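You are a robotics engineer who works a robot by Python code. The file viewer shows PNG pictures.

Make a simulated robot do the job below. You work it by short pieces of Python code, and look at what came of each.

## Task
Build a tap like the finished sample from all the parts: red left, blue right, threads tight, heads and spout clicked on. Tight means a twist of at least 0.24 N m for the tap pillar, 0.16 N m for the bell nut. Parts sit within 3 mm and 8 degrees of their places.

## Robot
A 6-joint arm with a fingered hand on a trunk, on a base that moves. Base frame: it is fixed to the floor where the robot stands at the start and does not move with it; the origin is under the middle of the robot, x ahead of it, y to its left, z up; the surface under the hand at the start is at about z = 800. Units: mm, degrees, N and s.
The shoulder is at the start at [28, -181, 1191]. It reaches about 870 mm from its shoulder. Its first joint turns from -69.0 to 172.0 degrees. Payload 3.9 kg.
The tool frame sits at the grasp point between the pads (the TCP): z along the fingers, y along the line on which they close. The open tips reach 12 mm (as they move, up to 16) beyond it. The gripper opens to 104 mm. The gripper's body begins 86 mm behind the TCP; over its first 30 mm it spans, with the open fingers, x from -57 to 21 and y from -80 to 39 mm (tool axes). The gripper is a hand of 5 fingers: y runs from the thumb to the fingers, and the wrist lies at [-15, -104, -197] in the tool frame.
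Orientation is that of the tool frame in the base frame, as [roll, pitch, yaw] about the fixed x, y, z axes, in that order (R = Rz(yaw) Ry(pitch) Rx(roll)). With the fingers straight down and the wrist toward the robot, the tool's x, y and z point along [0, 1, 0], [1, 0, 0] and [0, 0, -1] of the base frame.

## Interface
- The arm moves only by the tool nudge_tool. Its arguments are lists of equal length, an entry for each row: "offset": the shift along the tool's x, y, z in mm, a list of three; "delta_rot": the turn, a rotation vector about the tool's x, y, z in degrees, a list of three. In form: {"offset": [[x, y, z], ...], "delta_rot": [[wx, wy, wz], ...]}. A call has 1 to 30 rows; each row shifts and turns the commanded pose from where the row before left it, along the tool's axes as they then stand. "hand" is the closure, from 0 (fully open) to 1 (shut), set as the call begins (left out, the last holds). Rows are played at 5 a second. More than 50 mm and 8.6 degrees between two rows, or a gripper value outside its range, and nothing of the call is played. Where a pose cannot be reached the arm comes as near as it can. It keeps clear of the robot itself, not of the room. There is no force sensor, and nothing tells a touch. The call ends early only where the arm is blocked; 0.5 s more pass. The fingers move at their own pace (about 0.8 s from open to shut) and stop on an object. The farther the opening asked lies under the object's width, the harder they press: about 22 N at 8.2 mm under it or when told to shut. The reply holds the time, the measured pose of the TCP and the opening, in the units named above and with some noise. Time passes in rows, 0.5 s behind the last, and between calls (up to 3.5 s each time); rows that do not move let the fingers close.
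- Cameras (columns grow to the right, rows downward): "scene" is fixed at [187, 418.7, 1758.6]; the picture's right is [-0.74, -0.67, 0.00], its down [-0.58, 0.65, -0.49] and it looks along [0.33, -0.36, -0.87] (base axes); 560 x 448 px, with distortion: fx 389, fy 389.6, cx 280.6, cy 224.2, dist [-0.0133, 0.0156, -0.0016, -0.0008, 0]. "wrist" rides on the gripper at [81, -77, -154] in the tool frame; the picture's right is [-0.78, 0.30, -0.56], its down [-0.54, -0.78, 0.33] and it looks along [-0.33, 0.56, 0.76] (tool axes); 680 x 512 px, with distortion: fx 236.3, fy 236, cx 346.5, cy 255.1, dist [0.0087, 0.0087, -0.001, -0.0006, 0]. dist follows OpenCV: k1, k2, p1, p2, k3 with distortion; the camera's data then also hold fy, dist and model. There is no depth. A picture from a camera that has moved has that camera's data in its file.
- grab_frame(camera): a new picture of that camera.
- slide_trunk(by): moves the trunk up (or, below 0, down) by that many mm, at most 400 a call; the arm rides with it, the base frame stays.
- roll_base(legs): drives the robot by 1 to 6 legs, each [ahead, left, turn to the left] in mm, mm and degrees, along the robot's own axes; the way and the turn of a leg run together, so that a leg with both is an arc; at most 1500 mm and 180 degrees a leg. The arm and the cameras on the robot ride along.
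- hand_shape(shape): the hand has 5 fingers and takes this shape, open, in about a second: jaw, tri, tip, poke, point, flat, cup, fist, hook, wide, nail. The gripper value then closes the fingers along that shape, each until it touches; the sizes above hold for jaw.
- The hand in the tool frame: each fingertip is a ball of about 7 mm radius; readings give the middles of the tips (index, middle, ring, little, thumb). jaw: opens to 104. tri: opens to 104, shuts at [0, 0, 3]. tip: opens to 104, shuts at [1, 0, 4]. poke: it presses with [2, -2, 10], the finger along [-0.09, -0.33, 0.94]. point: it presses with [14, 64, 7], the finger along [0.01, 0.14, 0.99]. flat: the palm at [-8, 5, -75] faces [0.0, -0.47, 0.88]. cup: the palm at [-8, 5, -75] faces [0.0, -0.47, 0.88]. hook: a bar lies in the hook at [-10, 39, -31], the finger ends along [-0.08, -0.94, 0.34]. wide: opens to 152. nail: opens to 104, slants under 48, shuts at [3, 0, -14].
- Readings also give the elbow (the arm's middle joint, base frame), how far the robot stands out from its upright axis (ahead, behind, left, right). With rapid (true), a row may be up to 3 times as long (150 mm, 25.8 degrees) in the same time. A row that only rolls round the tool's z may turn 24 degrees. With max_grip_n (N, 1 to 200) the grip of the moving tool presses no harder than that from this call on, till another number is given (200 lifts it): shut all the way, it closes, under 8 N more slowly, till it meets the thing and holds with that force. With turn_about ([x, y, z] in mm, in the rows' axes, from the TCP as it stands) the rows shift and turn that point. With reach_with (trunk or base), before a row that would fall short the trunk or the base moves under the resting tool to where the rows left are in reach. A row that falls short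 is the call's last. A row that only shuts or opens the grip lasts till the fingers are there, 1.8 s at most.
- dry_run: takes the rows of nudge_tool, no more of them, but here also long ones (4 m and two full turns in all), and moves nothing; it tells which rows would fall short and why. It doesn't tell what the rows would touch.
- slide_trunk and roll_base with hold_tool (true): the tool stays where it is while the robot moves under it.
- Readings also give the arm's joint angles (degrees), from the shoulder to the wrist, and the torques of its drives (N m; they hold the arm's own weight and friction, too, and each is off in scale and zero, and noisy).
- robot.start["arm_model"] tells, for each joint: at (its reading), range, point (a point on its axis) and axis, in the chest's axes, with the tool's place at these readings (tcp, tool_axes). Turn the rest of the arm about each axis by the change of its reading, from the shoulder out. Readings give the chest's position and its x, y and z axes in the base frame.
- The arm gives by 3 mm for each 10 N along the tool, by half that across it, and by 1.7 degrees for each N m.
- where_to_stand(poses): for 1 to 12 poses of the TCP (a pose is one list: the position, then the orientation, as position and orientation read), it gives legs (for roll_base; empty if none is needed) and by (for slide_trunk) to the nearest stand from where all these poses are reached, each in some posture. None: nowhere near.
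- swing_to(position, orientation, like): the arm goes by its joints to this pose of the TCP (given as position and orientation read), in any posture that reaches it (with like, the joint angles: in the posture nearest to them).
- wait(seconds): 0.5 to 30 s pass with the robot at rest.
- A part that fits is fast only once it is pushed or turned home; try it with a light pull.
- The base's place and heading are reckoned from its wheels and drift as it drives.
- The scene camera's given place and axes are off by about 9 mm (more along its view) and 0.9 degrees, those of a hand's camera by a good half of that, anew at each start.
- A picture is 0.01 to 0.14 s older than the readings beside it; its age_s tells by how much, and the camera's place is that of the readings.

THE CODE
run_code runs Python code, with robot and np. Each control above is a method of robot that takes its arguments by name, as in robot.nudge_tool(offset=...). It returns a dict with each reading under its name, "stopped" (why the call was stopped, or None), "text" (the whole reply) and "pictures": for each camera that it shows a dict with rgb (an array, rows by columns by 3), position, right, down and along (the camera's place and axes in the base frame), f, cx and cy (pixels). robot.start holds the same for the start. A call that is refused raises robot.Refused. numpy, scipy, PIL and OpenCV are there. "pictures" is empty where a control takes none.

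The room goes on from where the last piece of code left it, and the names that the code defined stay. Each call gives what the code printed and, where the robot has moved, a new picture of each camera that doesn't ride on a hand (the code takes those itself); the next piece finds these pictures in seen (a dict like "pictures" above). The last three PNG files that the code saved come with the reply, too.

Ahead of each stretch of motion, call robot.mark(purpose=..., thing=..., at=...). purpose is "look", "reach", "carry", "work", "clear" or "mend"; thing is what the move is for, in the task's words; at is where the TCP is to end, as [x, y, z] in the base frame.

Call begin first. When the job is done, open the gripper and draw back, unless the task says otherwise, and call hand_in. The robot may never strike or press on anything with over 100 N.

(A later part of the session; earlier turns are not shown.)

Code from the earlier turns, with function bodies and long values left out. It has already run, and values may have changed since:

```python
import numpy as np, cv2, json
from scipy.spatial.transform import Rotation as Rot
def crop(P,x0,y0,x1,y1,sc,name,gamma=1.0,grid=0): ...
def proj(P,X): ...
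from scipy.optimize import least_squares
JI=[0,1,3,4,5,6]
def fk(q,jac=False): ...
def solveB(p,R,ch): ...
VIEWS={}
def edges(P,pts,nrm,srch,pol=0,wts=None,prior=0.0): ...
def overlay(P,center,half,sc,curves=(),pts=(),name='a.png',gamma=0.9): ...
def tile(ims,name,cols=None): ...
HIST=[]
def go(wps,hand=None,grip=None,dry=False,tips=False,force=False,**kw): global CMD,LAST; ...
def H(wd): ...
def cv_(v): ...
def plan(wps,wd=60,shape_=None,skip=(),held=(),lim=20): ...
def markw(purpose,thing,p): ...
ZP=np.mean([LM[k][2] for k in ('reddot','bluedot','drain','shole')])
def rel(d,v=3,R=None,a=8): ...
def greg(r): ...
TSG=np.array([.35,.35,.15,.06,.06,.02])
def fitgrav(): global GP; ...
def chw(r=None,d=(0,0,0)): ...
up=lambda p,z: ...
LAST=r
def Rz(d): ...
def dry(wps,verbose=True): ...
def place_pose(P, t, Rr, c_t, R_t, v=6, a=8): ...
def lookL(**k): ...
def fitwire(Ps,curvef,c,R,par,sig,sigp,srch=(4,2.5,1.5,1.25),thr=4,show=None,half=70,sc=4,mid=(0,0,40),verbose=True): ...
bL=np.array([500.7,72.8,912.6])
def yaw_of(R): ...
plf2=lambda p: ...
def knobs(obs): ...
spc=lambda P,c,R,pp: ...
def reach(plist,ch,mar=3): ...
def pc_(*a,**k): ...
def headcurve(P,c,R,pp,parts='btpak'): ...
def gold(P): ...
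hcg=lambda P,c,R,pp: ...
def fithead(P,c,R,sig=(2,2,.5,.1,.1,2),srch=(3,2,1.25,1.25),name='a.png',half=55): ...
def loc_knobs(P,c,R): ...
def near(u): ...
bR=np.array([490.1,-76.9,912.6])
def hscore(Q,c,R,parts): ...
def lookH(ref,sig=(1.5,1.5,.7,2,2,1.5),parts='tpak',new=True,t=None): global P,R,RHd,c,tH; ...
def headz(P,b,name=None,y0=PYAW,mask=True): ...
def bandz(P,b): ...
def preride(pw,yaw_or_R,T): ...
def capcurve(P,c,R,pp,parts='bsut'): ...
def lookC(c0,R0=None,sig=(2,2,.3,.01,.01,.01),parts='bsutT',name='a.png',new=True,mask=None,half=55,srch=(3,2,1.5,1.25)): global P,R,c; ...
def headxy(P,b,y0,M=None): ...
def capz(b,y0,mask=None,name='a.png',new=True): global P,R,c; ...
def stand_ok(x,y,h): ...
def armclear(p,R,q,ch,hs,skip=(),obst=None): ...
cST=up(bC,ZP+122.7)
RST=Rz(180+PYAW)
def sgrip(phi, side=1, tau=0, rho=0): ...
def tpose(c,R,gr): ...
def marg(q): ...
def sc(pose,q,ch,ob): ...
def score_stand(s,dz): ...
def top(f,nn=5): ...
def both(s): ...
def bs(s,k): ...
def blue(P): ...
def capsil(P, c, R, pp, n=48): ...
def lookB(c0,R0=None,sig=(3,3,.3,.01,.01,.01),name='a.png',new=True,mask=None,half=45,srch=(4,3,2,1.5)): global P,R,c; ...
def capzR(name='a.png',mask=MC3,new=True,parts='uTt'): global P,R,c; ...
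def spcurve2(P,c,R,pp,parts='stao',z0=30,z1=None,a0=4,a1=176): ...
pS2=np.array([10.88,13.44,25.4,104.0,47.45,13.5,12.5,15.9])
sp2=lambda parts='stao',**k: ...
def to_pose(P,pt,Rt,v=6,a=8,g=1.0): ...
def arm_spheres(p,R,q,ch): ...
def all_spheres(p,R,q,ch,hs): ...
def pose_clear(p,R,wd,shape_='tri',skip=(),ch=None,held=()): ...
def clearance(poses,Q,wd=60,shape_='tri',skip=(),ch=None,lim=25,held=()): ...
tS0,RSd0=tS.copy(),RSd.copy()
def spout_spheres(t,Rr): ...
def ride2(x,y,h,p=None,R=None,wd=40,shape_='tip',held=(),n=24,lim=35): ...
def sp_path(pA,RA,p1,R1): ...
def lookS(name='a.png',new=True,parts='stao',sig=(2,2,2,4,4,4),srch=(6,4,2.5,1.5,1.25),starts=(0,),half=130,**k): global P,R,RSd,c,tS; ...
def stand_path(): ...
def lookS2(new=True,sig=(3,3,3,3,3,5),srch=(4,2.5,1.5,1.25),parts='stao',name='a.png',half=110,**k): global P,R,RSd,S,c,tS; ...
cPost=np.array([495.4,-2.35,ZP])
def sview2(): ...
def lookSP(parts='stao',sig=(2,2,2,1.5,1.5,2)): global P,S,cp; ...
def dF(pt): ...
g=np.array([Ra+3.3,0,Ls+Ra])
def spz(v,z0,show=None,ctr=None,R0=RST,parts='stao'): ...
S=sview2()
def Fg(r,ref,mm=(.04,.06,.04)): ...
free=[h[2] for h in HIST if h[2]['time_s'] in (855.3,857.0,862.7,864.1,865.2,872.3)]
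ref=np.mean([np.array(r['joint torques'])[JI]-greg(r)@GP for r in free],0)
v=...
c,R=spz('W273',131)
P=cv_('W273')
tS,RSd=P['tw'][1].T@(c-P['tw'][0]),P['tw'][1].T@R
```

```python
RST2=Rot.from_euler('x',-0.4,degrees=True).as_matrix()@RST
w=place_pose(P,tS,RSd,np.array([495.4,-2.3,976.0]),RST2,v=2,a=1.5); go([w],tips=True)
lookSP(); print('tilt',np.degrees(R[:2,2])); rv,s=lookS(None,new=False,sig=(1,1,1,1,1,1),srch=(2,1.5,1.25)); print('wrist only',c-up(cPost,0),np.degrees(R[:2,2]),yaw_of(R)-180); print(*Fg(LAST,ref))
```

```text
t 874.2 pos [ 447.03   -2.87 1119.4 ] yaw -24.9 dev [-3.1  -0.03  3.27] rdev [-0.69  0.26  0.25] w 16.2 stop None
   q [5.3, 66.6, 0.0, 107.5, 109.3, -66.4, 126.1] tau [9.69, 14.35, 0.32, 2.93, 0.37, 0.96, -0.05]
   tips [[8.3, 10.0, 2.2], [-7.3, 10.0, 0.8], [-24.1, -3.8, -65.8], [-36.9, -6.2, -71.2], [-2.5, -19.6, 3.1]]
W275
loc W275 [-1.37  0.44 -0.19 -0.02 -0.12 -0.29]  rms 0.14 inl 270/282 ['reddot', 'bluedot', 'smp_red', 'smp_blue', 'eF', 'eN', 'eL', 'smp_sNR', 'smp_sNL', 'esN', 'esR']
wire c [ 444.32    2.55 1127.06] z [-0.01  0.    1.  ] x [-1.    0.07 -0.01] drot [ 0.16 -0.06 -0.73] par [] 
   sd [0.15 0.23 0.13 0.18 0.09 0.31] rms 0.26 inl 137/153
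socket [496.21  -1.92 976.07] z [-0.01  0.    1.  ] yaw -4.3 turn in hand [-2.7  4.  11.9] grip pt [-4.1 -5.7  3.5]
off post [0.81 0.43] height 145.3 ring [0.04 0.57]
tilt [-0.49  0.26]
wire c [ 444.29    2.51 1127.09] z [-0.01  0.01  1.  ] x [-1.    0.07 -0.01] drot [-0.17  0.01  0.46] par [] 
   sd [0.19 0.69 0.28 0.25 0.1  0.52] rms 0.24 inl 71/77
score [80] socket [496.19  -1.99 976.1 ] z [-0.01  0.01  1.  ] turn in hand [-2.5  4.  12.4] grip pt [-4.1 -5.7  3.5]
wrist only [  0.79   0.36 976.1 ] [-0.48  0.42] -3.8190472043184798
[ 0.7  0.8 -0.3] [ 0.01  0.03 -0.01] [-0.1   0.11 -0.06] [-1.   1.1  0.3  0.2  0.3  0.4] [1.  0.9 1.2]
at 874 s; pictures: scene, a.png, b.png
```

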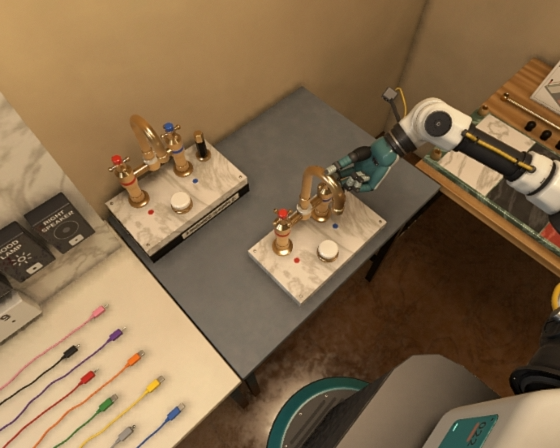

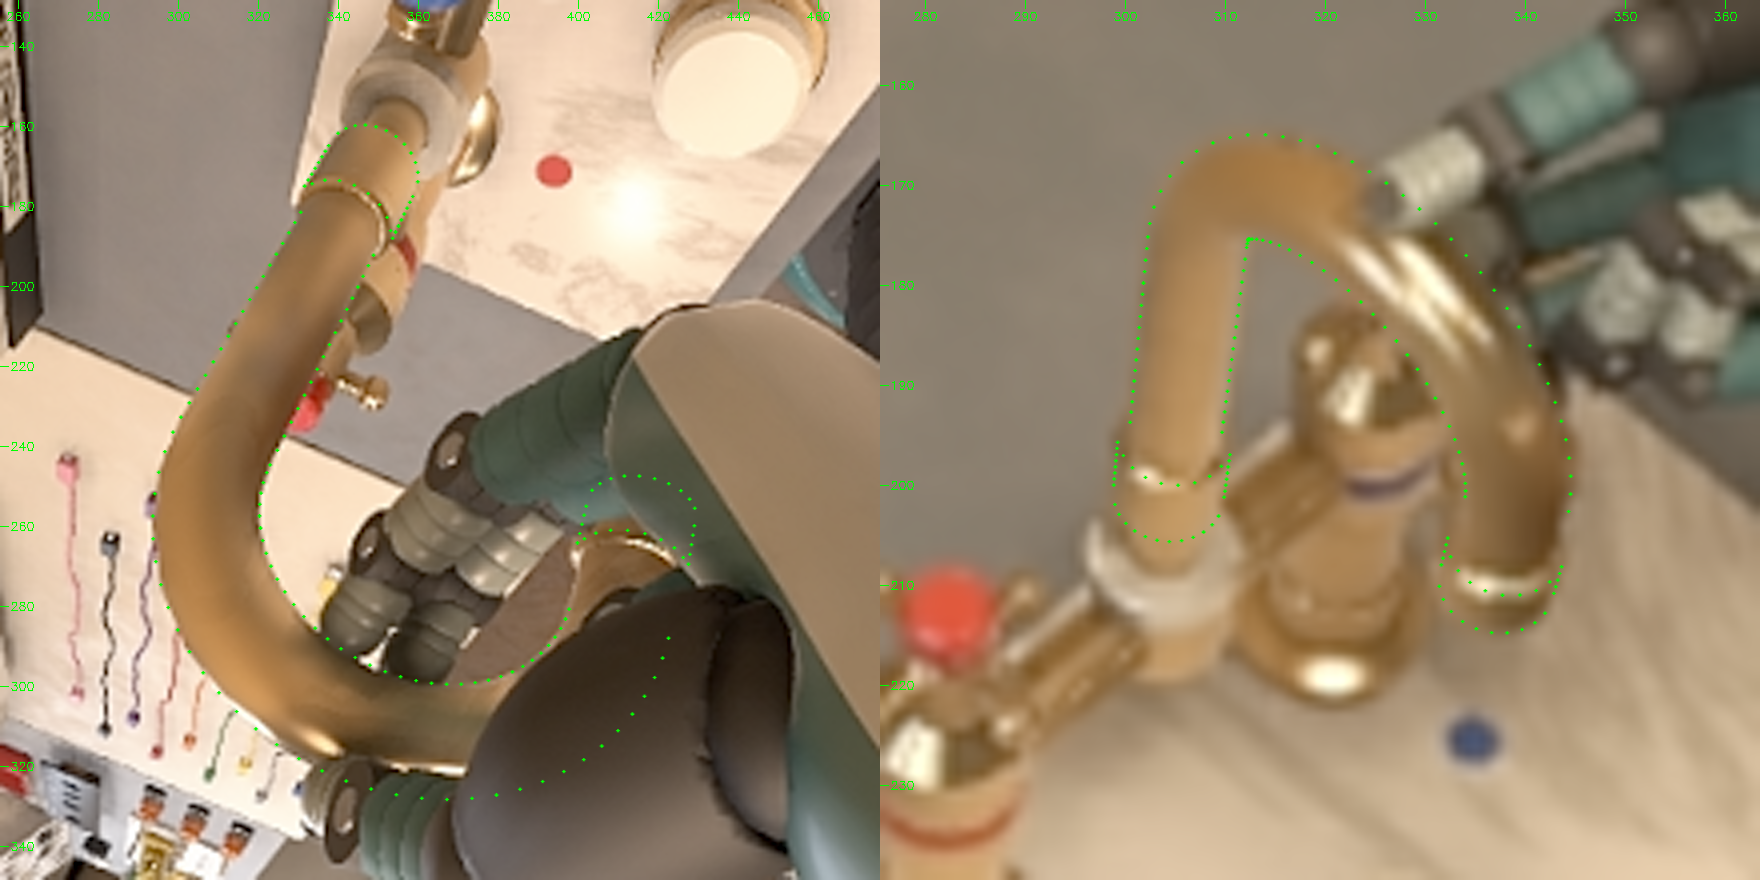

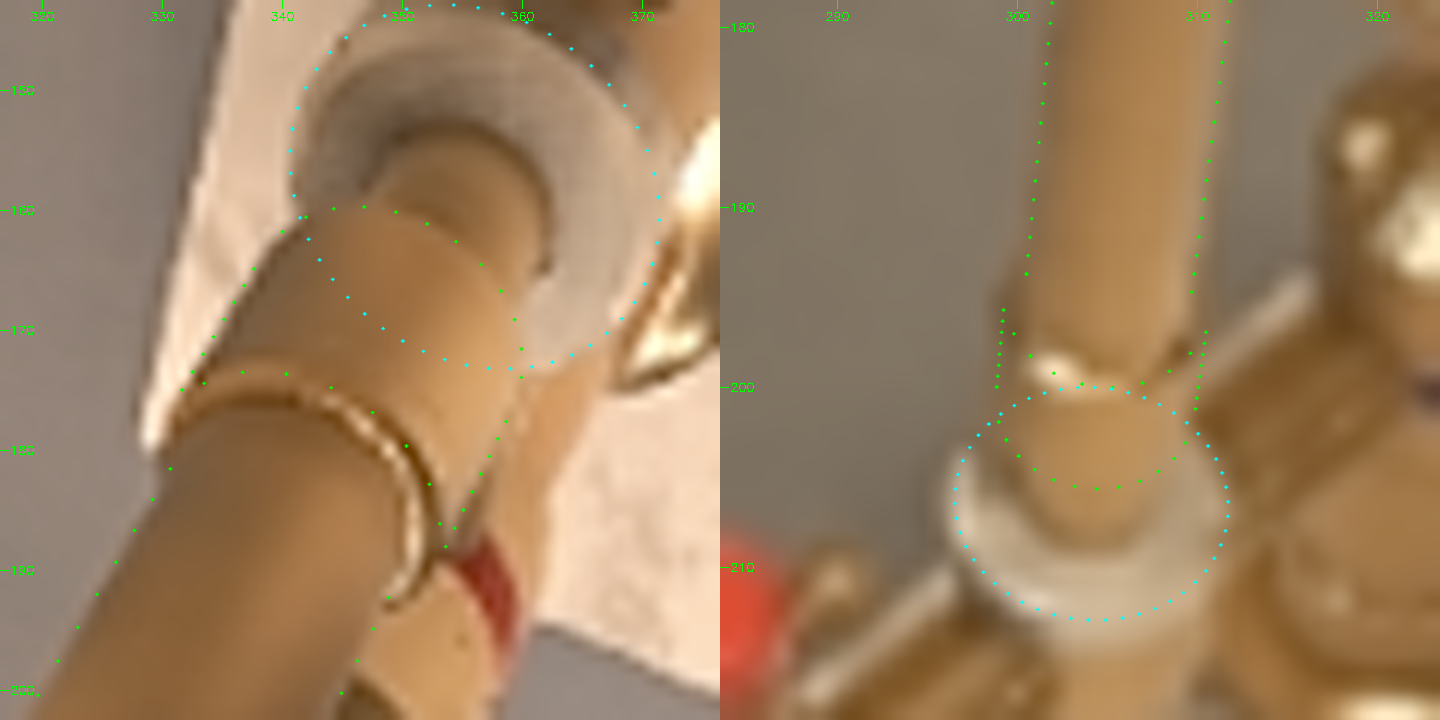

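```python
markw('work','spout',cST-RST@RSd.T@tS)
SST={}
def state(tag):
    global P,S
    P=lookL(); S=sview2(); SST[tag]=(P,S); print(tag,*Fg(LAST,ref)[:3])
    for nm,Ps,sg in (('wrist',[P],(.2,.2,3,1,1,2)),('scene',[S],(.2,.2,3,1,1,2)),('both',[P,S],(.2,.2,3,1,1,2))):
        c,R,_=fitwire(Ps,sp2('stao'),up(cPost,ZP+123),RST2,[],sg,[],srch=(3,2,1.5,1.25),verbose=False)
        print('   ',nm,'z %.2f'%(c[2]-ZP),'tilt %.2f %.2f'%tuple(np.degrees(R[:2,2])),'yaw %.1f'%(yaw_of(R)-180),'grip',(c+R@g).round(1))
go([rel([-0.3,-0.2,-6],3),rel([0.6,-0.4,-24],4)],tips=True); state('seat')
go([rel([5.2,-1.5,-15],2.8),(None,1)],tips=True); state('press')
```

```text
t 876.2 pos [ 447.1    -3.47 1097.7 ] yaw -25.0 dev [-3.62 -0.23  5.57] rdev [-0.68  0.04  0.16] w 16.6 stop None
   q [4.7, 63.1, 0.0, 105.7, 106.7, -67.5, 124.0] tau [8.29, 13.98, 0.26, 2.07, -0.16, 0.67, -0.05]
   tips [[6.8, 7.7, 1.9], [-7.7, 9.1, 0.3], [-24.1, -3.8, -65.8], [-36.9, -6.2, -71.2], [-2.7, -20.4, 2.4]]
W276
loc W276 [-0.03  1.2  -0.91 -0.04 -0.1  -0.12]  rms 0.17 inl 270/282 ['reddot', 'bluedot', 'smp_red', 'smp_blue', 'eF', 'eN', 'eL', 'smp_sNR', 'smp_sNL', 'esN', 'esR']
seat [ 0.6 -1.  -3.2] [ 0.   -0.03  0.  ] [ 0.14 -0.1   0.05]
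    wrist z 123.38 tilt -0.22 0.66 yaw -5.5 grip [ 444.6    4.2 1105.4]
    scene z 121.74 tilt -0.16 -0.56 yaw -4.9 grip [ 444.4    0.5 1103.9]
    both z 124.37 tilt -0.35 0.02 yaw -4.8 grip [ 444.1    1.8 1106.3]
t 877.8 pos [ 451.01   -5.93 1091.3 ] yaw -25.1 dev [-4.91 -1.19 14.17] rdev [-0.22 -0.62  0.07] w 13.8 stop None
   q [6.3, 59.9, 0.0, 103.3, 104.8, -69.5, 122.6] tau [-0.44, 8.96, 0.31, -1.07, -2.52, -1.57, 0.28]
   tips [[5.6, 2.2, -1.2], [-9.3, 3.4, -0.6], [-24.1, -3.8, -65.8], [-36.9, -6.2, -71.2], [-3.9, -27.0, 3.6]]
W277
loc W277 [-0.83  1.08 -0.2  -0.06 -0.15 -0.1 ]  rms 0.13 inl 279/287 ['reddot', 'bluedot', 'smp_red', 'smp_blue', 'eF', 'eN', 'eL', 'smp_sNL', 'esN', 'esR']
press [  6.7   4.  -28.5] [-0.01  0.01 -0.  ] [-0.68 -0.48 -0.23]
    wrist z 123.05 tilt 0.11 0.69 yaw -3.8 grip [ 445.1    2.8 1105.3]
    scene z 119.19 tilt 0.60 -1.23 yaw -5.2 grip [ 446.4   -1.  1102. ]
    both z 123.39 tilt 0.09 -0.10 yaw -4.9 grip [ 445.     1.6 1105.7]
at 878 s; pictures: scene
```

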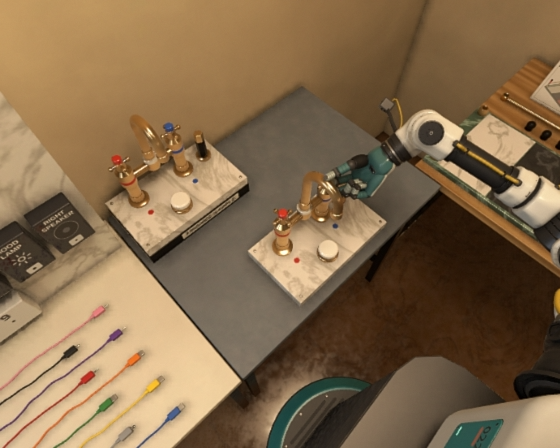

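```python
go([rel([-5.6,-1.5,16.5],4)],tips=True); state('ease')
```

```text
t 879.1 pos [ 447.74   -7.7  1098.2 ] yaw -25.1 dev [-2.59 -1.46  4.57] rdev [-0.82  0.22  0.05] w 15.1 stop None
   q [4.6, 63.7, 0.0, 105.6, 107.1, -67.3, 123.9] tau [8.75, 13.3, 0.3, 3.54, 0.57, 0.33, -0.12]
   tips [[6.7, 8.9, 2.2], [-8.3, 8.2, 1.5], [-24.1, -3.8, -65.8], [-36.9, -6.2, -71.2], [-2.3, -20.2, 3.0]]
W278
loc W278 [-0.35  0.49 -1.    0.   -0.1  -0.18]  rms 0.15 inl 269/277 ['reddot', 'bluedot', 'smp_red', 'smp_blue', 'eF', 'eN', 'eL', 'smp_sNR', 'smp_sFR', 'smp_sNL', 'esN', 'esR']
ease [-1.   2.1 -2. ] [ 0.02  0.04 -0.01] [-0.3  -0.2  -0.12]
    wrist z 122.76 tilt -0.00 0.86 yaw -5.2 grip [ 445.     4.6 1104.9]
    scene z 121.29 tilt -0.02 -0.52 yaw -4.2 grip [ 444.7   -0.  1103.5]
    both z 123.88 tilt -0.11 -0.03 yaw -4.5 grip [ 444.5    1.4 1106. ]
at 879 s; pictures: scene
```

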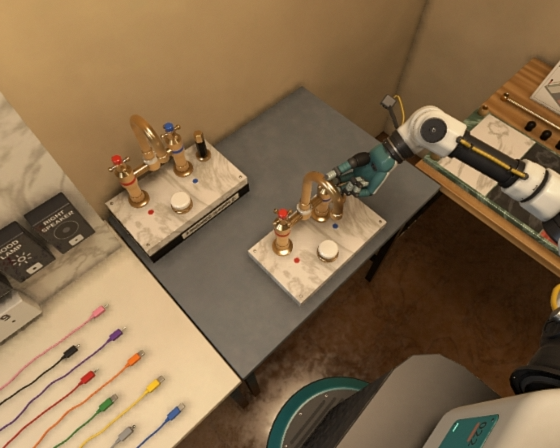

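```python
go([rel([-0.2,-1.6,1.5],2),rel([-0.4,-1.8,4.5],2),(None,1)],tips=True); state('pull'); bandz(P,bR); bandz(P,bL)
```

```text
t 880.6 pos [ 446.81   -8.37 1100.3 ] yaw -25.2 dev [-3.11 -0.32  2.17] rdev [-0.78  0.53 -0.05] w 17.2 stop None
   q [5.0, 64.1, 0.0, 105.4, 107.5, -67.6, 124.2] tau [11.47, 14.04, 0.25, 4.31, 0.96, 1.25, -0.19]
   tips [[8.1, 10.4, 1.4], [-8.2, 12.4, 2.0], [-24.9, -5.2, -65.5], [-36.8, -6.6, -69.9], [-1.8, -16.9, 2.6]]
W279
loc W279 [-0.64  0.97 -0.42 -0.04 -0.12 -0.18]  rms 0.13 inl 278/289 ['reddot', 'bluedot', 'smp_red', 'smp_blue', 'eF', 'eN', 'eL', 'smp_sNR', 'smp_sFR', 'smp_sNL', 'esN', 'esR']
pull [0.  1.9 3.5] [-0.   -0.02  0.  ] [-0.26  0.16 -0.09]
    wrist z 122.99 tilt 0.46 0.60 yaw -5.4 grip [ 446.3    4.  1105.6]
    scene z 121.73 tilt 0.51 -0.55 yaw -5.1 grip [ 446.2    0.7 1104.4]
    both z 123.48 tilt 0.43 -0.15 yaw -5.1 grip [ 446.     1.7 1106.1]
nut z 111.38 [0.05 0.08]
nut z 111.60 [ 0.26 -0.03]
at 881 s; pictures: scene
```

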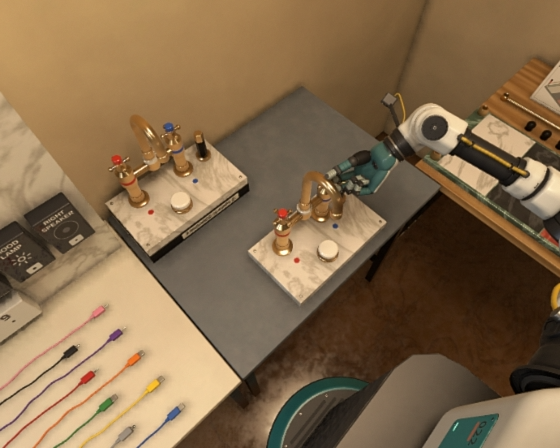

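```python
def shift(A,B,u,h):
    x0,y0=int(u[0])-h,int(u[1])-h; f=lambda P:cv2.GaussianBlur(P['rgb'].astype(np.float32),(0,0),.6)
    a,b=f(A),f(B); ys,xs=np.mgrid[y0:y0+2*h+1,x0:x0+2*h+1].astype(np.float32); t=a[y0:y0+2*h+1,x0:x0+2*h+1]
    from scipy.ndimage import map_coordinates
    def r(d): return (np.stack([map_coordinates(b[...,k],[ys+d[1],xs+d[0]],order=3) for k in range(3)],-1)*d[2]-t).ravel()
    return least_squares(r,[0,0,1.],loss='soft_l1',f_scale=4,diff_step=None,x_scale=[1,1,.05],jac='3-point').x[:2]
S0=SST['seat'][1]
pts={'redcap':(up(bL,ZP+175),6),'nutL':(up(bL,ZP+112),6),'leg':(up(cPost,ZP+200),8),'outlet':(np.array([401,4,ZP+203]),7),'dot':(np.array([400.4,4.4,860]),12)}
for k,(X,h) in pts.items(): print(k,'px/mm x',(proj(S0,X+[1,0,0])-proj(S0,X)).round(2),'y',(proj(S0,X+[0,1,0])-proj(S0,X)).round(2),'z',(proj(S0,X+[0,0,1])-proj(S0,X)).round(2),{t:shift(S0,SST[t][1],proj(S0,X),h).round(2) for t in ('press','ease','pull')})
```

```text
redcap px/mm x [-0.32 -0.25] y [-0.29  0.28] z [ 0.   -0.22] {'press': array([-0.04, -0.09]), 'ease': array([ 0.01, -0.03]), 'pull': array([-0.18, -0.27])}
nutL px/mm x [-0.3  -0.24] y [-0.28  0.26] z [ 0.  -0.2] {'press': array([-0.  , -0.04]), 'ease': array([ 0.03, -0.04]), 'pull': array([-0.03, -0.11])}
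leg px/mm x [-0.33 -0.24] y [-0.28  0.26] z [ 0.03 -0.25] {'press': array([-0.13,  0.13]), 'ease': array([-0.05, -0.04]), 'pull': array([-0.24, -0.11])}
outlet px/mm x [-0.35 -0.26] y [-0.28  0.29] z [ 0.06 -0.23] {'press': array([-0.16, -0.17]), 'ease': array([ 0.03, -0.08]), 'pull': array([-0.33, -0.53])}
dot px/mm x [-0.3  -0.24] y [-0.24  0.26] z [ 0.04 -0.17] {'press': array([ 0.  , -0.02]), 'ease': array([ 0.  , -0.02]), 'pull': array([-0.  , -0.03])}
at 881 s; pictures: none, as the robot has not moved
```

```python
go([rel([-1.3,-2.6,0],1.5),(None,1)],tips=True); state('pull2')
for k,(X,h) in pts.items(): print(k,{t:shift(S0,SST[t][1],proj(S0,X),h).round(2) for t in ('pull','pull2')})
```

```text
t 881.6 pos [ 444.    -11.06 1100.9 ] yaw -25.0 dev [-4.62 -0.41  2.77] rdev [-0.78  0.31  0.15] w 11.7 stop None
   q [4.1, 65.3, 0.0, 105.2, 108.9, -66.7, 123.1] tau [8.88, 13.45, 0.31, 2.98, 0.11, 0.57, -0.04]
   tips [[7.7, 9.9, 3.4], [-8.7, 10.1, 3.0], [-24.5, -6.1, -59.1], [-36.0, -6.9, -65.1], [0.8, -10.3, 1.2]]
W280
loc W280 [-0.09  0.51 -0.28  0.03 -0.11 -0.09]  rms 0.15 inl 281/288 ['reddot', 'bluedot', 'smp_red', 'smp_blue', 'eF', 'eN', 'eL', 'smp_sNR', 'smp_sFR', 'smp_sNL', 'esN', 'esR']
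pull2 [ 1.4  1.9 -3.6] [-0.    0.02 -0.  ] [-0.28  0.04 -0.1 ]
    wrist z 123.08 tilt -0.20 -0.47 yaw -4.1 grip [ 444.3    0.1 1105.2]
    scene z 119.75 tilt -1.72 0.35 yaw -4.7 grip [ 440.3    2.8 1100.4]
    both z 122.12 tilt -0.06 0.18 yaw -5.2 grip [ 444.7    2.8 1104.3]
redcap {'pull': array([-0.18, -0.27]), 'pull2': array([-0.01, -0.05])}
nutL {'pull': array([-0.03, -0.11]), 'pull2': array([0.01, 0.02])}
leg {'pull': array([-0.24, -0.11]), 'pull2': array([0.02, 3.59])}
outlet {'pull': array([-0.33, -0.53]), 'pull2': array([-0.57, -0.61])}
dot {'pull': array([-0.  , -0.03]), 'pull2': array([0., 0.])}
at 882 s; pictures: scene
```

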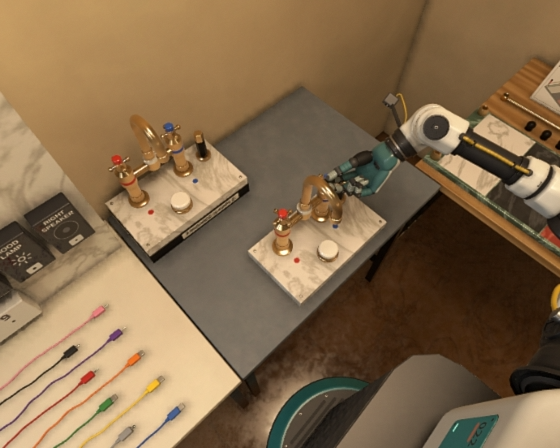

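```python
P,S=SST['pull2']
c,R,_=fitwire([P,S],sp2('stao'),up(cPost,ZP+123),RST2,[],(.3,.3,2,1,1,4),[],srch=(5,3,2,1.5,1.25)); print(yaw_of(R)-180,P['tw'][1].T@(c+R@g-P['tw'][0]))
tile([overlay(P,c+R@[45,0,80],110,4,[c+spcurve2(P,c,R,pS2)[0]@R.T],name=None,gamma=.7),overlay(S,c+R@[45,0,70],44,10,[c+spcurve2(S,c,R,pS2)[0]@R.T],name=None,gamma=.7)],'a.png',2)
tile([crop(SST[t][1],285,160,365,235,7,None,.8,10) for t in ('seat','ease','pull','pull2')],'b.png',2);
```

```text
wire c [495.55  -2.21 955.44] z [-0.05  0.02  1.  ] x [-0.99  0.1  -0.05] drot [-0.87 -2.79 -1.82] par [] 
   sd [0.14 0.23 0.24 0.2  0.13 0.38] rms 0.33 inl 105/121
-5.589243022880538 [-13.8   -1.7   12.29]
at 882 s; pictures: a.png, b.png
```

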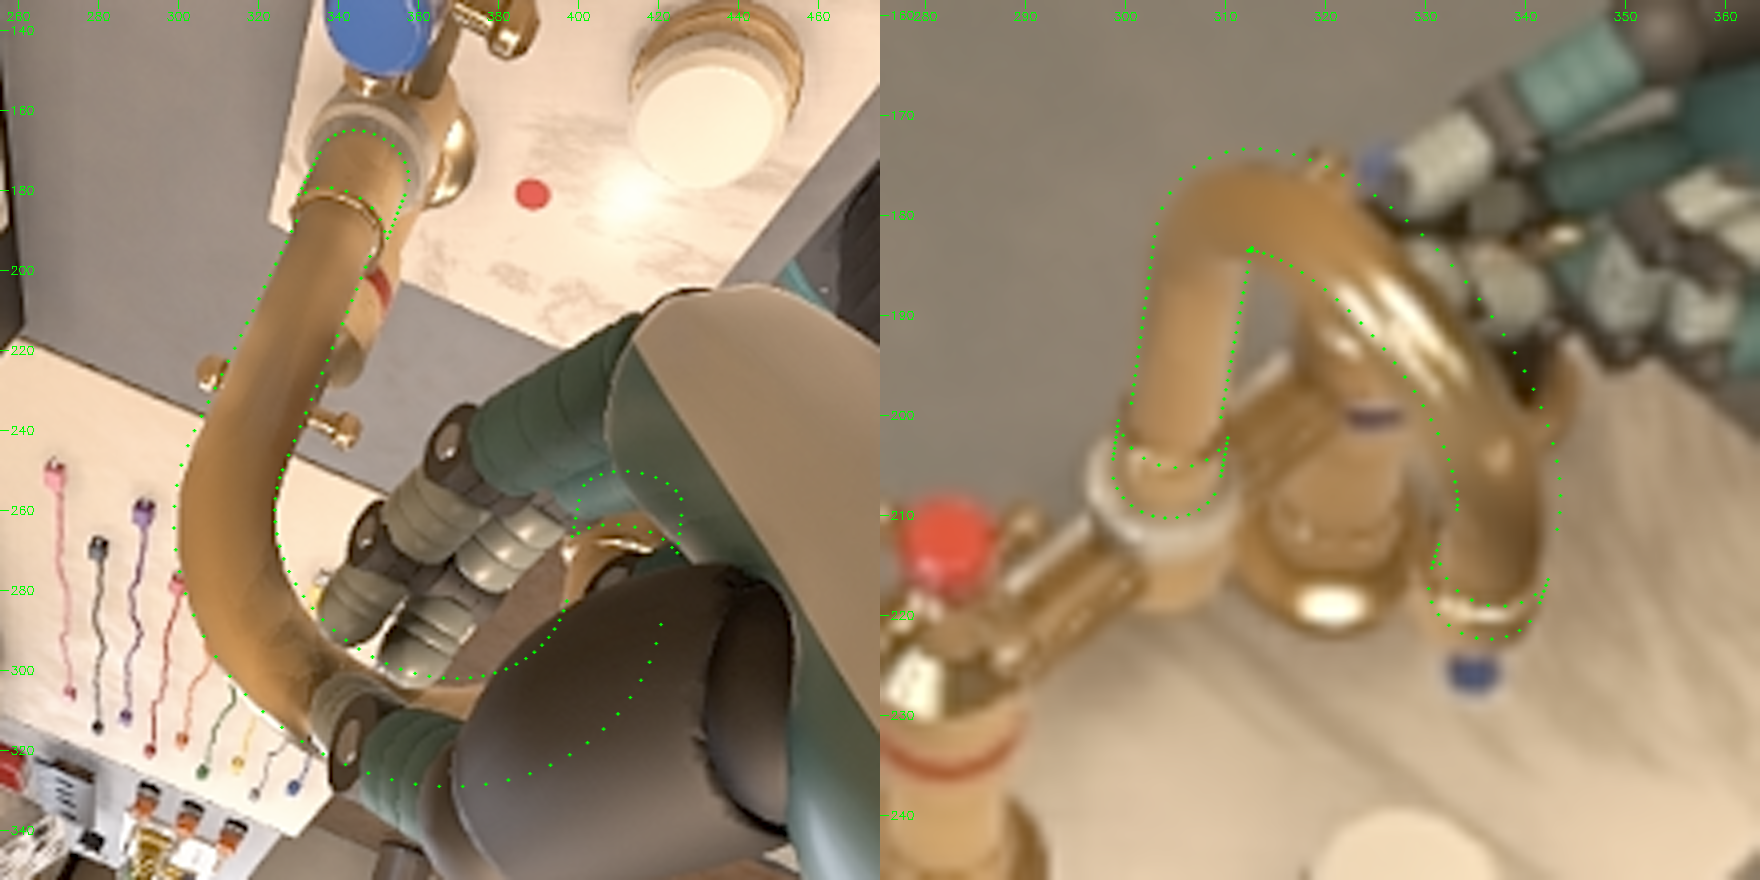

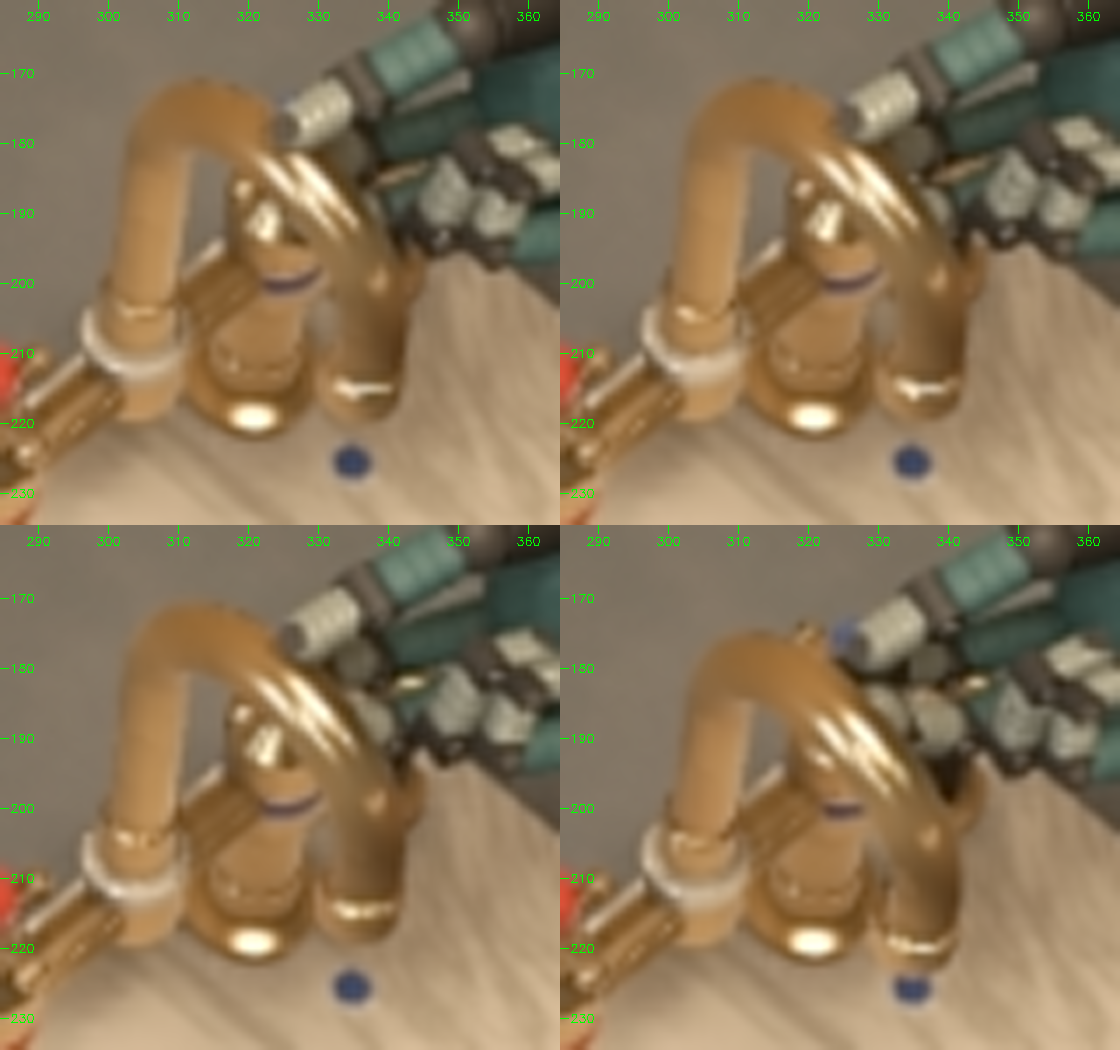

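```python
markw('mend','spout',cST-RST@RSd.T@tS)
go([(None,2)],hand=H(44),tips=True); print(*Fg(LAST,ref)[:3])
P=lookL(); S=sview2(); SST['loose']=(P,S); out=[]
def spscore(Ps,c,R,parts='stao'):
    s=0
    for P in Ps:
        X,T=spcurve2(P,c,R,pS2,parts); uv=proj(P,c+X@R.T); tg=proj(P,c+(X+.1*T)@R.T)-uv; nr=np.c_[tg[:,1],-tg[:,0]]; nr/=np.linalg.norm(nr,axis=1)[:,None]
        e,st=edges(P,np.clip(uv,-20,700),nr,1.25,prior=.5); s+=((st>4)&(np.abs(((e-uv)*nr).sum(1))<.5)).sum()
    return int(s)
def spfree(name='a.png'):
    global c,R
    out=[]
    for tx,ty,yw in ((0,0,0),(-3,0,0),(-3,2,-3),(-4,3,-6),(-5,0,-5),(-4,1,-10),(-2,2,-10)):
        R0=Rot.from_rotvec(np.radians([-ty,tx,0])).as_matrix()@Rz(yw)@RST
        c_,R_,_=fitwire([P,S],sp2('stao'),up(cPost,ZP+124),R0,[],(.7,.7,2,2,2,4),[],srch=(4,3,2,1.5,1.25),verbose=False); out.append((spscore([P,S],c_,R_),c_,R_))
    s,c,R=max(out,key=lambda o:o[0]); print([o[0] for o in out],'off',(c-up(cPost,ZP)).round(1),'tilt',np.degrees(R[:2,2]).round(2),'yaw %.1f'%(yaw_of(R)-180),'apex in tool',(P['tw'][1].T@(c+R@g-P['tw'][0])).round(1))
    if name: tile([overlay(P,c+R@[45,0,80],110,4,[c+spcurve2(P,c,R,pS2)[0]@R.T],name=None,gamma=.7),overlay(S,c+R@[45,0,70],44,10,[c+spcurve2(S,c,R,pS2)[0]@R.T],name=None,gamma=.7)],name,2)
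spfree()
```

```text
t 883.7 pos [ 443.91  -10.95 1100.9 ] yaw -25.0 dev [-4.72 -0.31  2.77] rdev [-0.78  0.31  0.15] w 43.1 stop None
   q [4.1, 65.3, 0.0, 105.2, 108.9, -66.7, 123.1] tau [8.9, 14.03, 0.25, 2.56, 0.06, 0.54, -0.05]
   tips [[8.3, 29.1, 4.6], [-9.2, 28.6, 3.5], [-25.2, -7.1, -56.3], [-36.6, -7.9, -61.5], [-0.1, -31.2, 3.2]]
[ 0.2  0.1 -2.5] [ 0.    0.02 -0.01] [-0.02 -0.09 -0.01]
W281
loc W281 [-0.1   0.5  -0.26  0.02 -0.1  -0.09]  rms 0.15 inl 287/295 ['reddot', 'bluedot', 'smp_red', 'smp_blue', 'eF', 'eN', 'eL', 'smp_sFR', 'smp_sNL', 'esN', 'esR']
[142, 130, 153, 126, 154, 132, 118] off [  0.5   0.  125.7] tilt [-3.69  1.73] yaw -7.4 apex in tool [-16.5  -1.7  13.8]
at 884 s; pictures: scene, a.png
```

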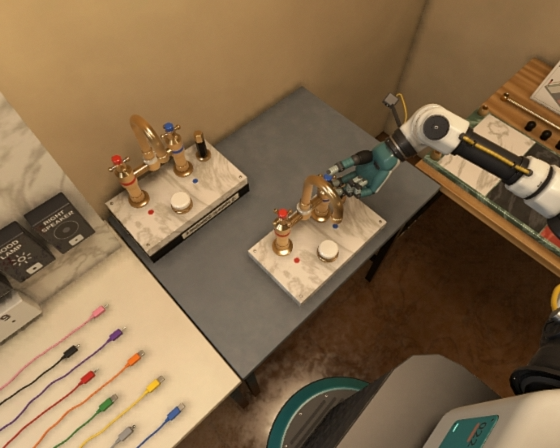

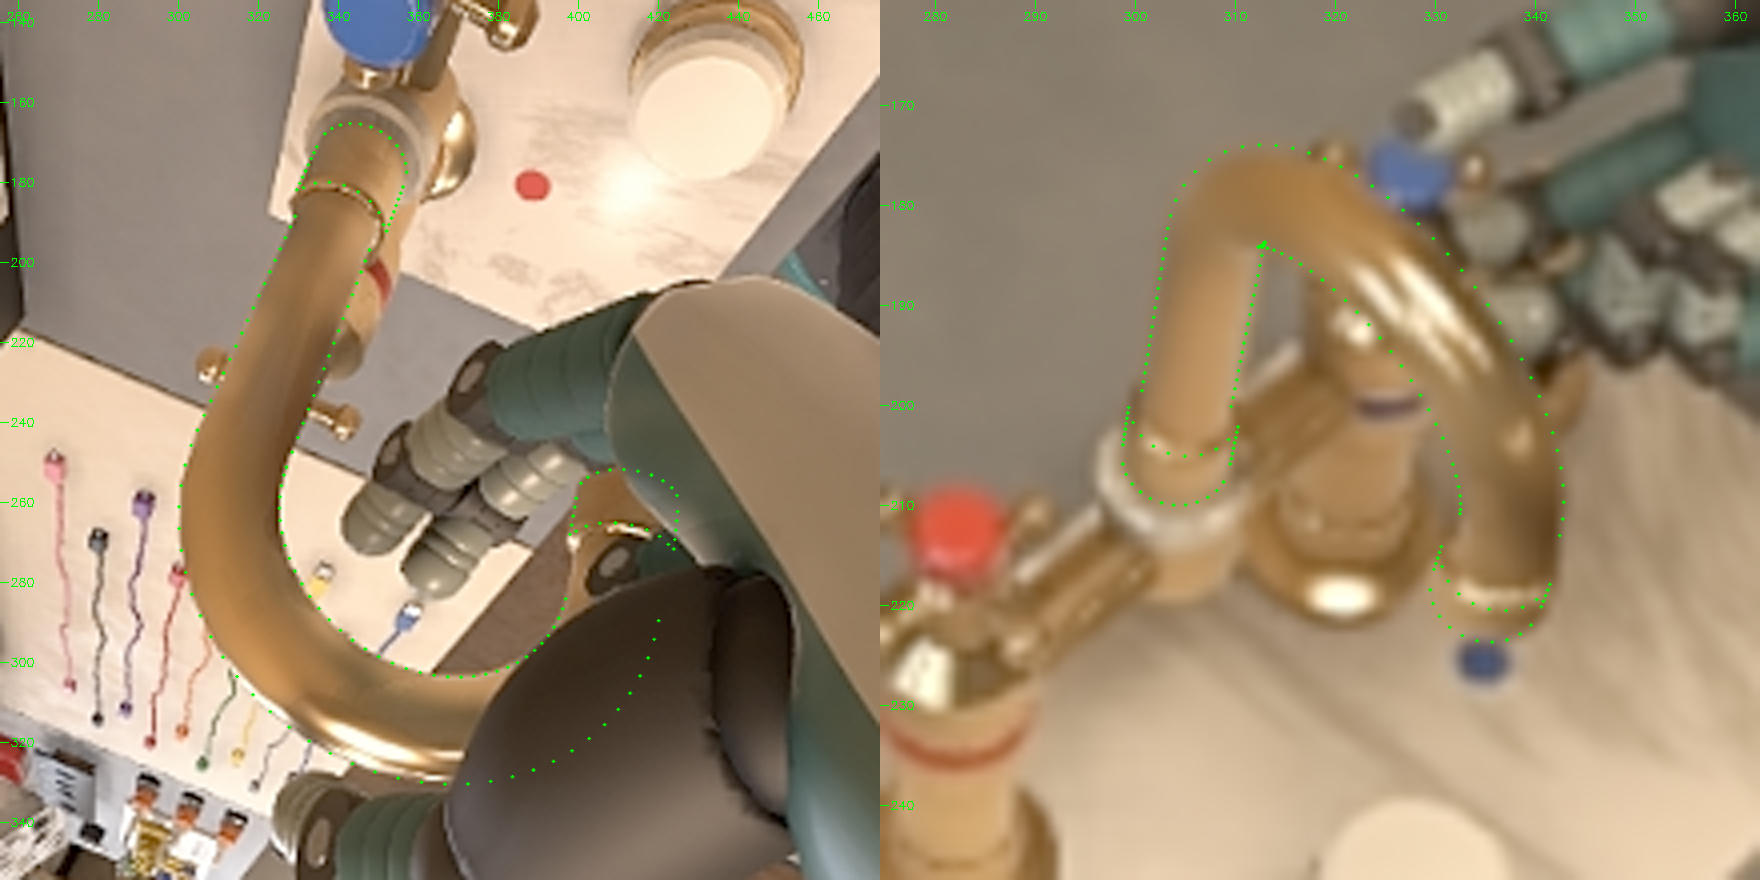

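```python
cL_,RL_=c.copy(),R.copy(); pm,Rm=P['tw']
G0=sgrip(90,1,0,0)[1]; print('now vs plumb spout (Z,Y,X):',Rot.from_matrix(G0.T@RST.T@Rm).as_euler('ZYX',degrees=True),' vs leaning:',Rot.from_matrix(G0.T@RL_.T@Rm).as_euler('ZYX',degrees=True))
def sgrip2(phi,tau,rho,zt):
    t,G=sgrip(phi,1,tau,rho); return t+G@np.array([0,0,4.-zt]),G
for g_ in ((88,0,0,-2.5),(88,0,3,-2.5),(84,0,2,-2.5),(80,0,2,-2.5)):
    gr=sgrip2(*g_); print(g_,[pose_clear(*tpose(cc,RR_,gr),44,skip=('brC','ringC')) for cc,RR_ in ((cL_,RL_),(cST,RST))],np.degrees(Rot.from_matrix(Rm.T@tpose(cL_,RL_,gr)[1]).as_rotvec()).round(1),(Rm.T@(tpose(cL_,RL_,gr)[0]-pm)).round(1))
```

```text
now vs plumb spout (Z,Y,X): [-1.25 21.21 -0.23]  vs leaning: [ 3.06 17.56  1.15]
(88, 0, 0, -2.5) [([20.0, 51.0, 95.0, 103.0, -95.0, 113.0], [(68, 'postR', 'fing'), (74, 'headR', 'fing'), (86, 'postL', 'tip')]), ([28.0, 46.0, 85.0, 100.0, -106.0, 112.0], [(61, 'postR', 'fing'), (69, 'headR', 'fing'), (80, 'stemR', 'fing')])] [ -1.  -17.6  -0.9] [-12.5  -1.9  17.7]
(88, 0, 3, -2.5) [([20.0, 51.0, 93.0, 105.0, -94.0, 111.0], [(66, 'postR', 'fing'), (72, 'headR', 'fing'), (85, 'postL', 'tip')]), ([27.0, 46.0, 84.0, 103.0, -105.0, 110.0], [(58, 'postR', 'fing'), (68, 'headR', 'fing'), (78, 'stemR', 'fing')])] [  2.  -17.6  -0.4] [-12.5  -2.   17.7]
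(84, 0, 2, -2.5) [([23.0, 49.0, 91.0, 103.0, -99.0, 115.0], [(65, 'postR', 'fing'), (72, 'headR', 'fing'), (85, 'postL', 'tip')]), ([30.0, 44.0, 81.0, 100.0, -109.0, 114.0], [(58, 'postR', 'fing'), (67, 'headR', 'fing'), (78, 'stemR', 'fing')])] [  0.4 -17.5   3.4] [-9.4 -1.9 18.7]
(80, 0, 2, -2.5) [([25.0, 47.0, 88.0, 102.0, -103.0, 118.0], [(64, 'postR', 'fing'), (72, 'headR', 'fing'), (84, 'postL', 'tip')]), ([33.0, 42.0, 78.0, 99.0, -113.0, 116.0], [(57, 'postR', 'fing'), (67, 'headR', 'fing'), (77, 'stemR', 'fing')])] [ -0.2 -17.3   7.4] [-6.2 -1.6 19.7]
at 884 s; pictures: none, as the robot has not moved
```

```python
gr=sgrip2(88,5,1,-2.5); pl,Rl=tpose(cST,RST,gr)
print([solveB(pl+[0,0,d],Rl,chw()).round().astype(int).tolist() for d in (25,0,-22)])
pk,Rk=tpose(cL_,RL_,gr); w=to_pose(P,pk,Rk,7,5); plan([w],44,'tri',lim=40)
if dry([w]):
    go([w],tips=True); print(*Fg(LAST,ref)[:3]); P=lookL(); S=sview2(); spfree(); print('tool - ideal',P['tw'][1].T@(P['tw'][0]-tpose(c,R,gr)[0]))
```

```text
[[25, 51, 91, 105, -99, 118], [23, 49, 90, 103, -98, 115], [22, 47, 88, 101, -98, 112]]
model q min [  8.  53.  97. 104. -87. 115.] max [ 16.  61. 102. 108. -73. 120.] bad []
clear 
4 rows
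4 every row is in reach
t 884.9 pos [ 441.12    9.77 1103.6 ] yaw -12.3 dev [-3.78 -0.87  3.75] rdev [-0.55  0.51  0.26] w 43.1 stop None
   q [15.2, 54.4, 0.0, 98.8, 105.0, -86.6, 116.6] tau [10.84, 12.11, 0.3, 3.28, 0.37, 0.39, -0.08]
   tips [[8.3, 29.1, 4.6], [-9.2, 28.6, 3.5], [-25.2, -7.1, -56.3], [-36.6, -7.9, -61.5], [-0.1, -31.2, 3.2]]
[-0.7  0.2 -2.2] [0.01 0.01 0.  ] [-0.02 -0.2  -0.  ]
W282
loc W282 [-0.02  0.3  -1.05  0.06 -0.18 -0.1 ]  rms 0.14 inl 268/275 ['reddot', 'bluedot', 'smp_red', 'smp_blue', 'eF', 'eN', 'eL', 'sFL', 'smp_sNL', 'esN']
[130, 118, 152, 161, 153, 138, 134] off [  0.5  -0.7 125.4] tilt [-3.55  2.19] yaw -7.1 apex in tool [-4.8  0.5 -2.5]
tool - ideal [-0.08 -0.42 -0.49]
at 885 s; pictures: scene, a.png
```

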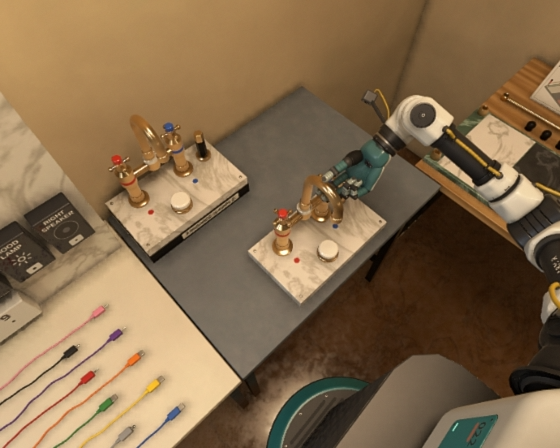

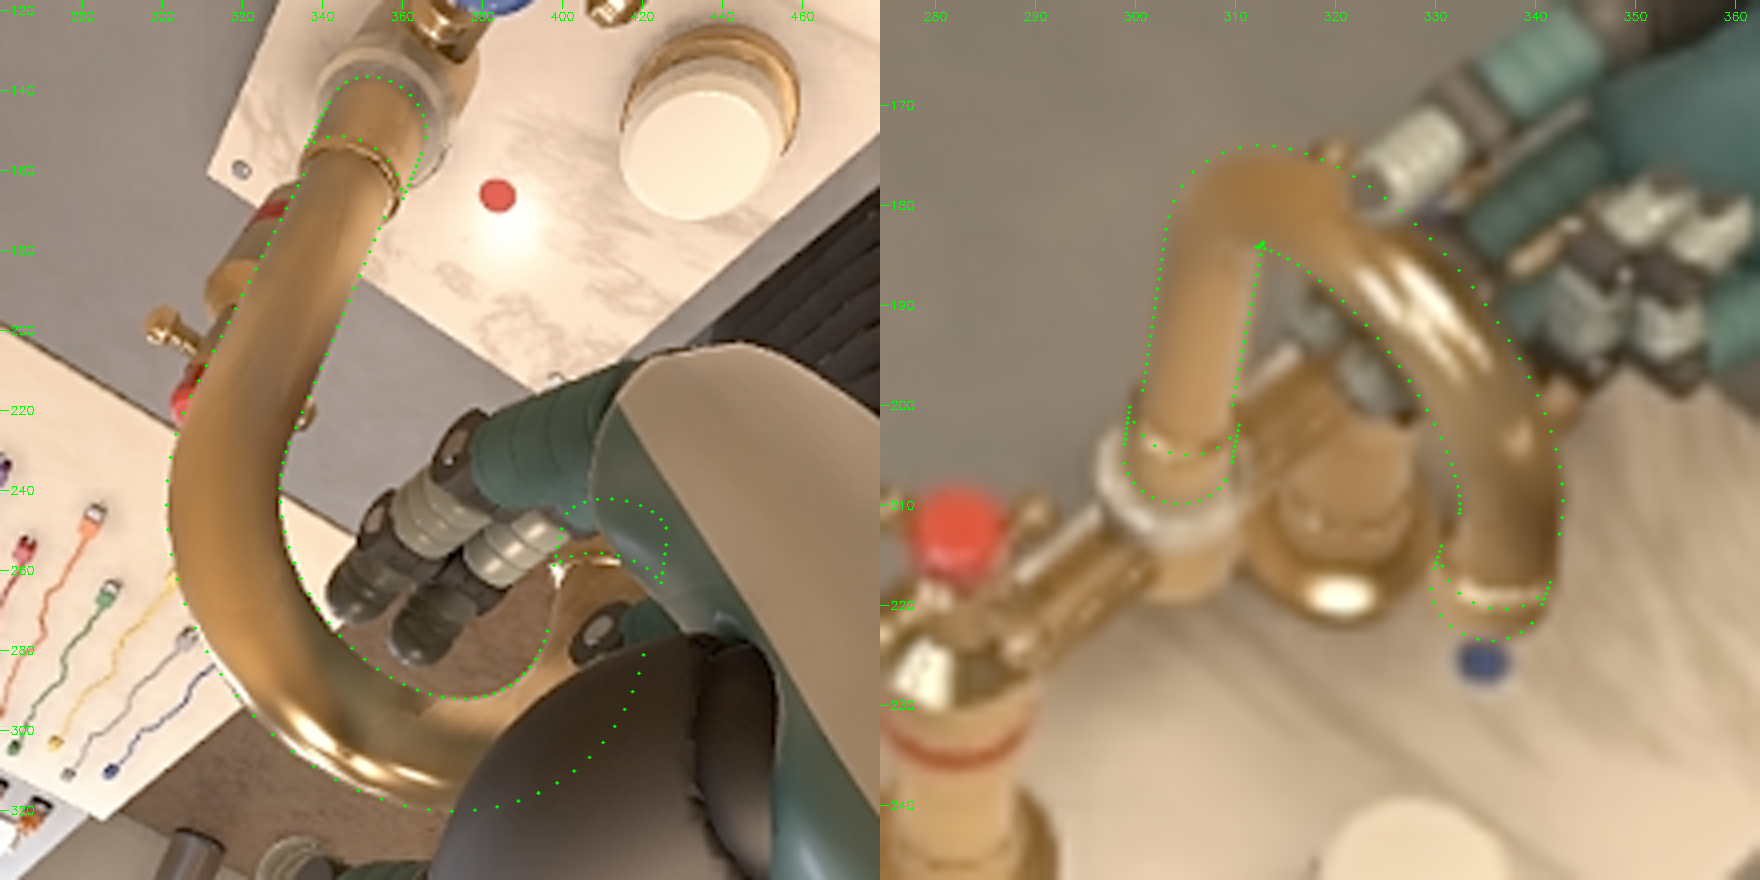

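```python
go([(None,4)],hand=1,grip=200,tips=True); print(*Fg(LAST,ref)[:3])
P=lookL(); S=sview2(); spfree(None); tS,RSd=P['tw'][1].T@(c-P['tw'][0]),P['tw'][1].T@R; tS0,RSd0=tS.copy(),RSd.copy()
w1=place_pose(P,tS,RSd,np.array([495.4,-2.3,957.0]),RST,v=3.5,a=2); w2=(w1[0]+[0,0,19.5],w1[1],5,8)
go([w1]); F=Fg(LAST,ref); print(*F[:3])
if np.abs(F[0][:2]).max()<4:
    go([w2],tips=True); print(*Fg(LAST,ref)[:3])
    lookSP(); print('tilt',np.degrees(R[:2,2])); rv,s=lookS(None,new=False,sig=(1,1,1,1,1,1),srch=(2,1.5,1.25)); print('wrist only',c-up(cPost,0),np.degrees(R[:2,2]),yaw_of(R)-180)
```

```text
t 887.3 pos [ 440.74   10.19 1103.7 ] yaw -12.4 dev [-4.16 -0.45  3.85] rdev [-0.58  0.41  0.16] w 18.9 stop None
   q [15.2, 54.4, 0.0, 99.0, 104.9, -86.5, 116.8] tau [10.66, 12.97, 0.24, 3.44, 0.22, 0.51, -0.03]
   tips [[8.0, 18.5, 4.0], [-9.1, 16.3, 3.5], [-24.9, -7.6, -62.1], [-36.0, -8.3, -68.2], [-0.3, -12.7, 1.9]]
[-0.4 -0.6 -1.7] [ 0.    0.03 -0.01] [ 0.08 -0.11  0.02]
W283
loc W283 [-0.6   0.61 -1.42  0.08 -0.07 -0.2 ]  rms 0.13 inl 262/269 ['reddot', 'bluedot', 'smp_red', 'smp_blue', 'eF', 'eN', 'eL', 'sFL', 'smp_sNL', 'esN']
[113, 128, 154, 155, 142, 137, 126] off [  0.5  -0.5 124.8] tilt [-3.87  1.56] yaw -7.0 apex in tool [-4.7  1.2 -4.3]
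t 888.6 pos [ 452.75    5.21 1108.6 ] yaw -9.1 dev [-1.38  0.68  3.62] rdev [-0.63  0.67  0.23] w 18.3 stop None
   q [23.4, 48.9, 0.0, 90.9, 102.7, -98.2, 117.1] tau [13.12, 11.42, 0.26, 4.06, 0.55, 0.55, -0.03]
[-0.1  0.2 -0.7] [ 0.01  0.05 -0.01] [-0.02  0.   -0.02]
t 889.9 pos [ 451.67    5.75 1127.4 ] yaw -9.1 dev [-2.46  1.22  2.92] rdev [-0.65  0.57  0.23] w 17.5 stop None
   q [24.7, 50.2, 0.0, 92.2, 104.4, -98.7, 119.5] tau [13.37, 11.48, 0.21, 3.97, 0.74, 0.63, -0.12]
   tips [[9.2, 17.5, 4.3], [-9.6, 17.2, 2.5], [-25.3, -4.0, -64.8], [-37.5, -5.2, -71.5], [0.5, -12.6, 1.5]]
[-0.5  0.3  0.2] [ 0.01 -0.01  0.01] [-0.03 -0.07 -0.01]
W284
loc W284 [-0.3   0.26 -0.62  0.05 -0.11 -0.08]  rms 0.13 inl 270/274 ['reddot', 'bluedot', 'smp_red', 'smp_blue', 'eF', 'eN', 'eL', 'sFL', 'sNL', 'smp_sNL', 'esN']
wire c [ 446.55    0.55 1127.15] z [ 0.   -0.01  1.  ] x [-1.    0.05  0.  ] drot [ 0.78 -0.17  1.01] par [] 
   sd [0.18 0.21 0.14 0.18 0.12 0.31] rms 0.28 inl 125/147
socket [497.12  -0.24 975.64] z [ 0.   -0.01  1.  ] yaw -2.8 turn in hand [-0.8  0.1  1. ] grip pt [-4.4  2.3 -5.2]
off post [1.72 2.11] height 144.9 ring [0.72 0.67]
tilt [ 0.04 -0.63]
wire c [ 446.57    1.53 1126.84] z [ 0.   -0.01  1.  ] x [-1.    0.06  0.  ] drot [-0.09  0.04 -0.42] par [] 
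   sd [0.22 0.5  0.24 0.28 0.13 0.33] rms 0.19 inl 70/73
score [81] socket [497.04   0.12 975.31] z [ 0.   -0.01  1.  ] turn in hand [-0.7  0.1  0.6] grip pt [-4.6  2.6 -4.3]
wrist only [  1.64   2.47 975.31] [ 0.08 -0.54] -3.1908873813901835
at 890 s; pictures: scene, a.png, b.png
```

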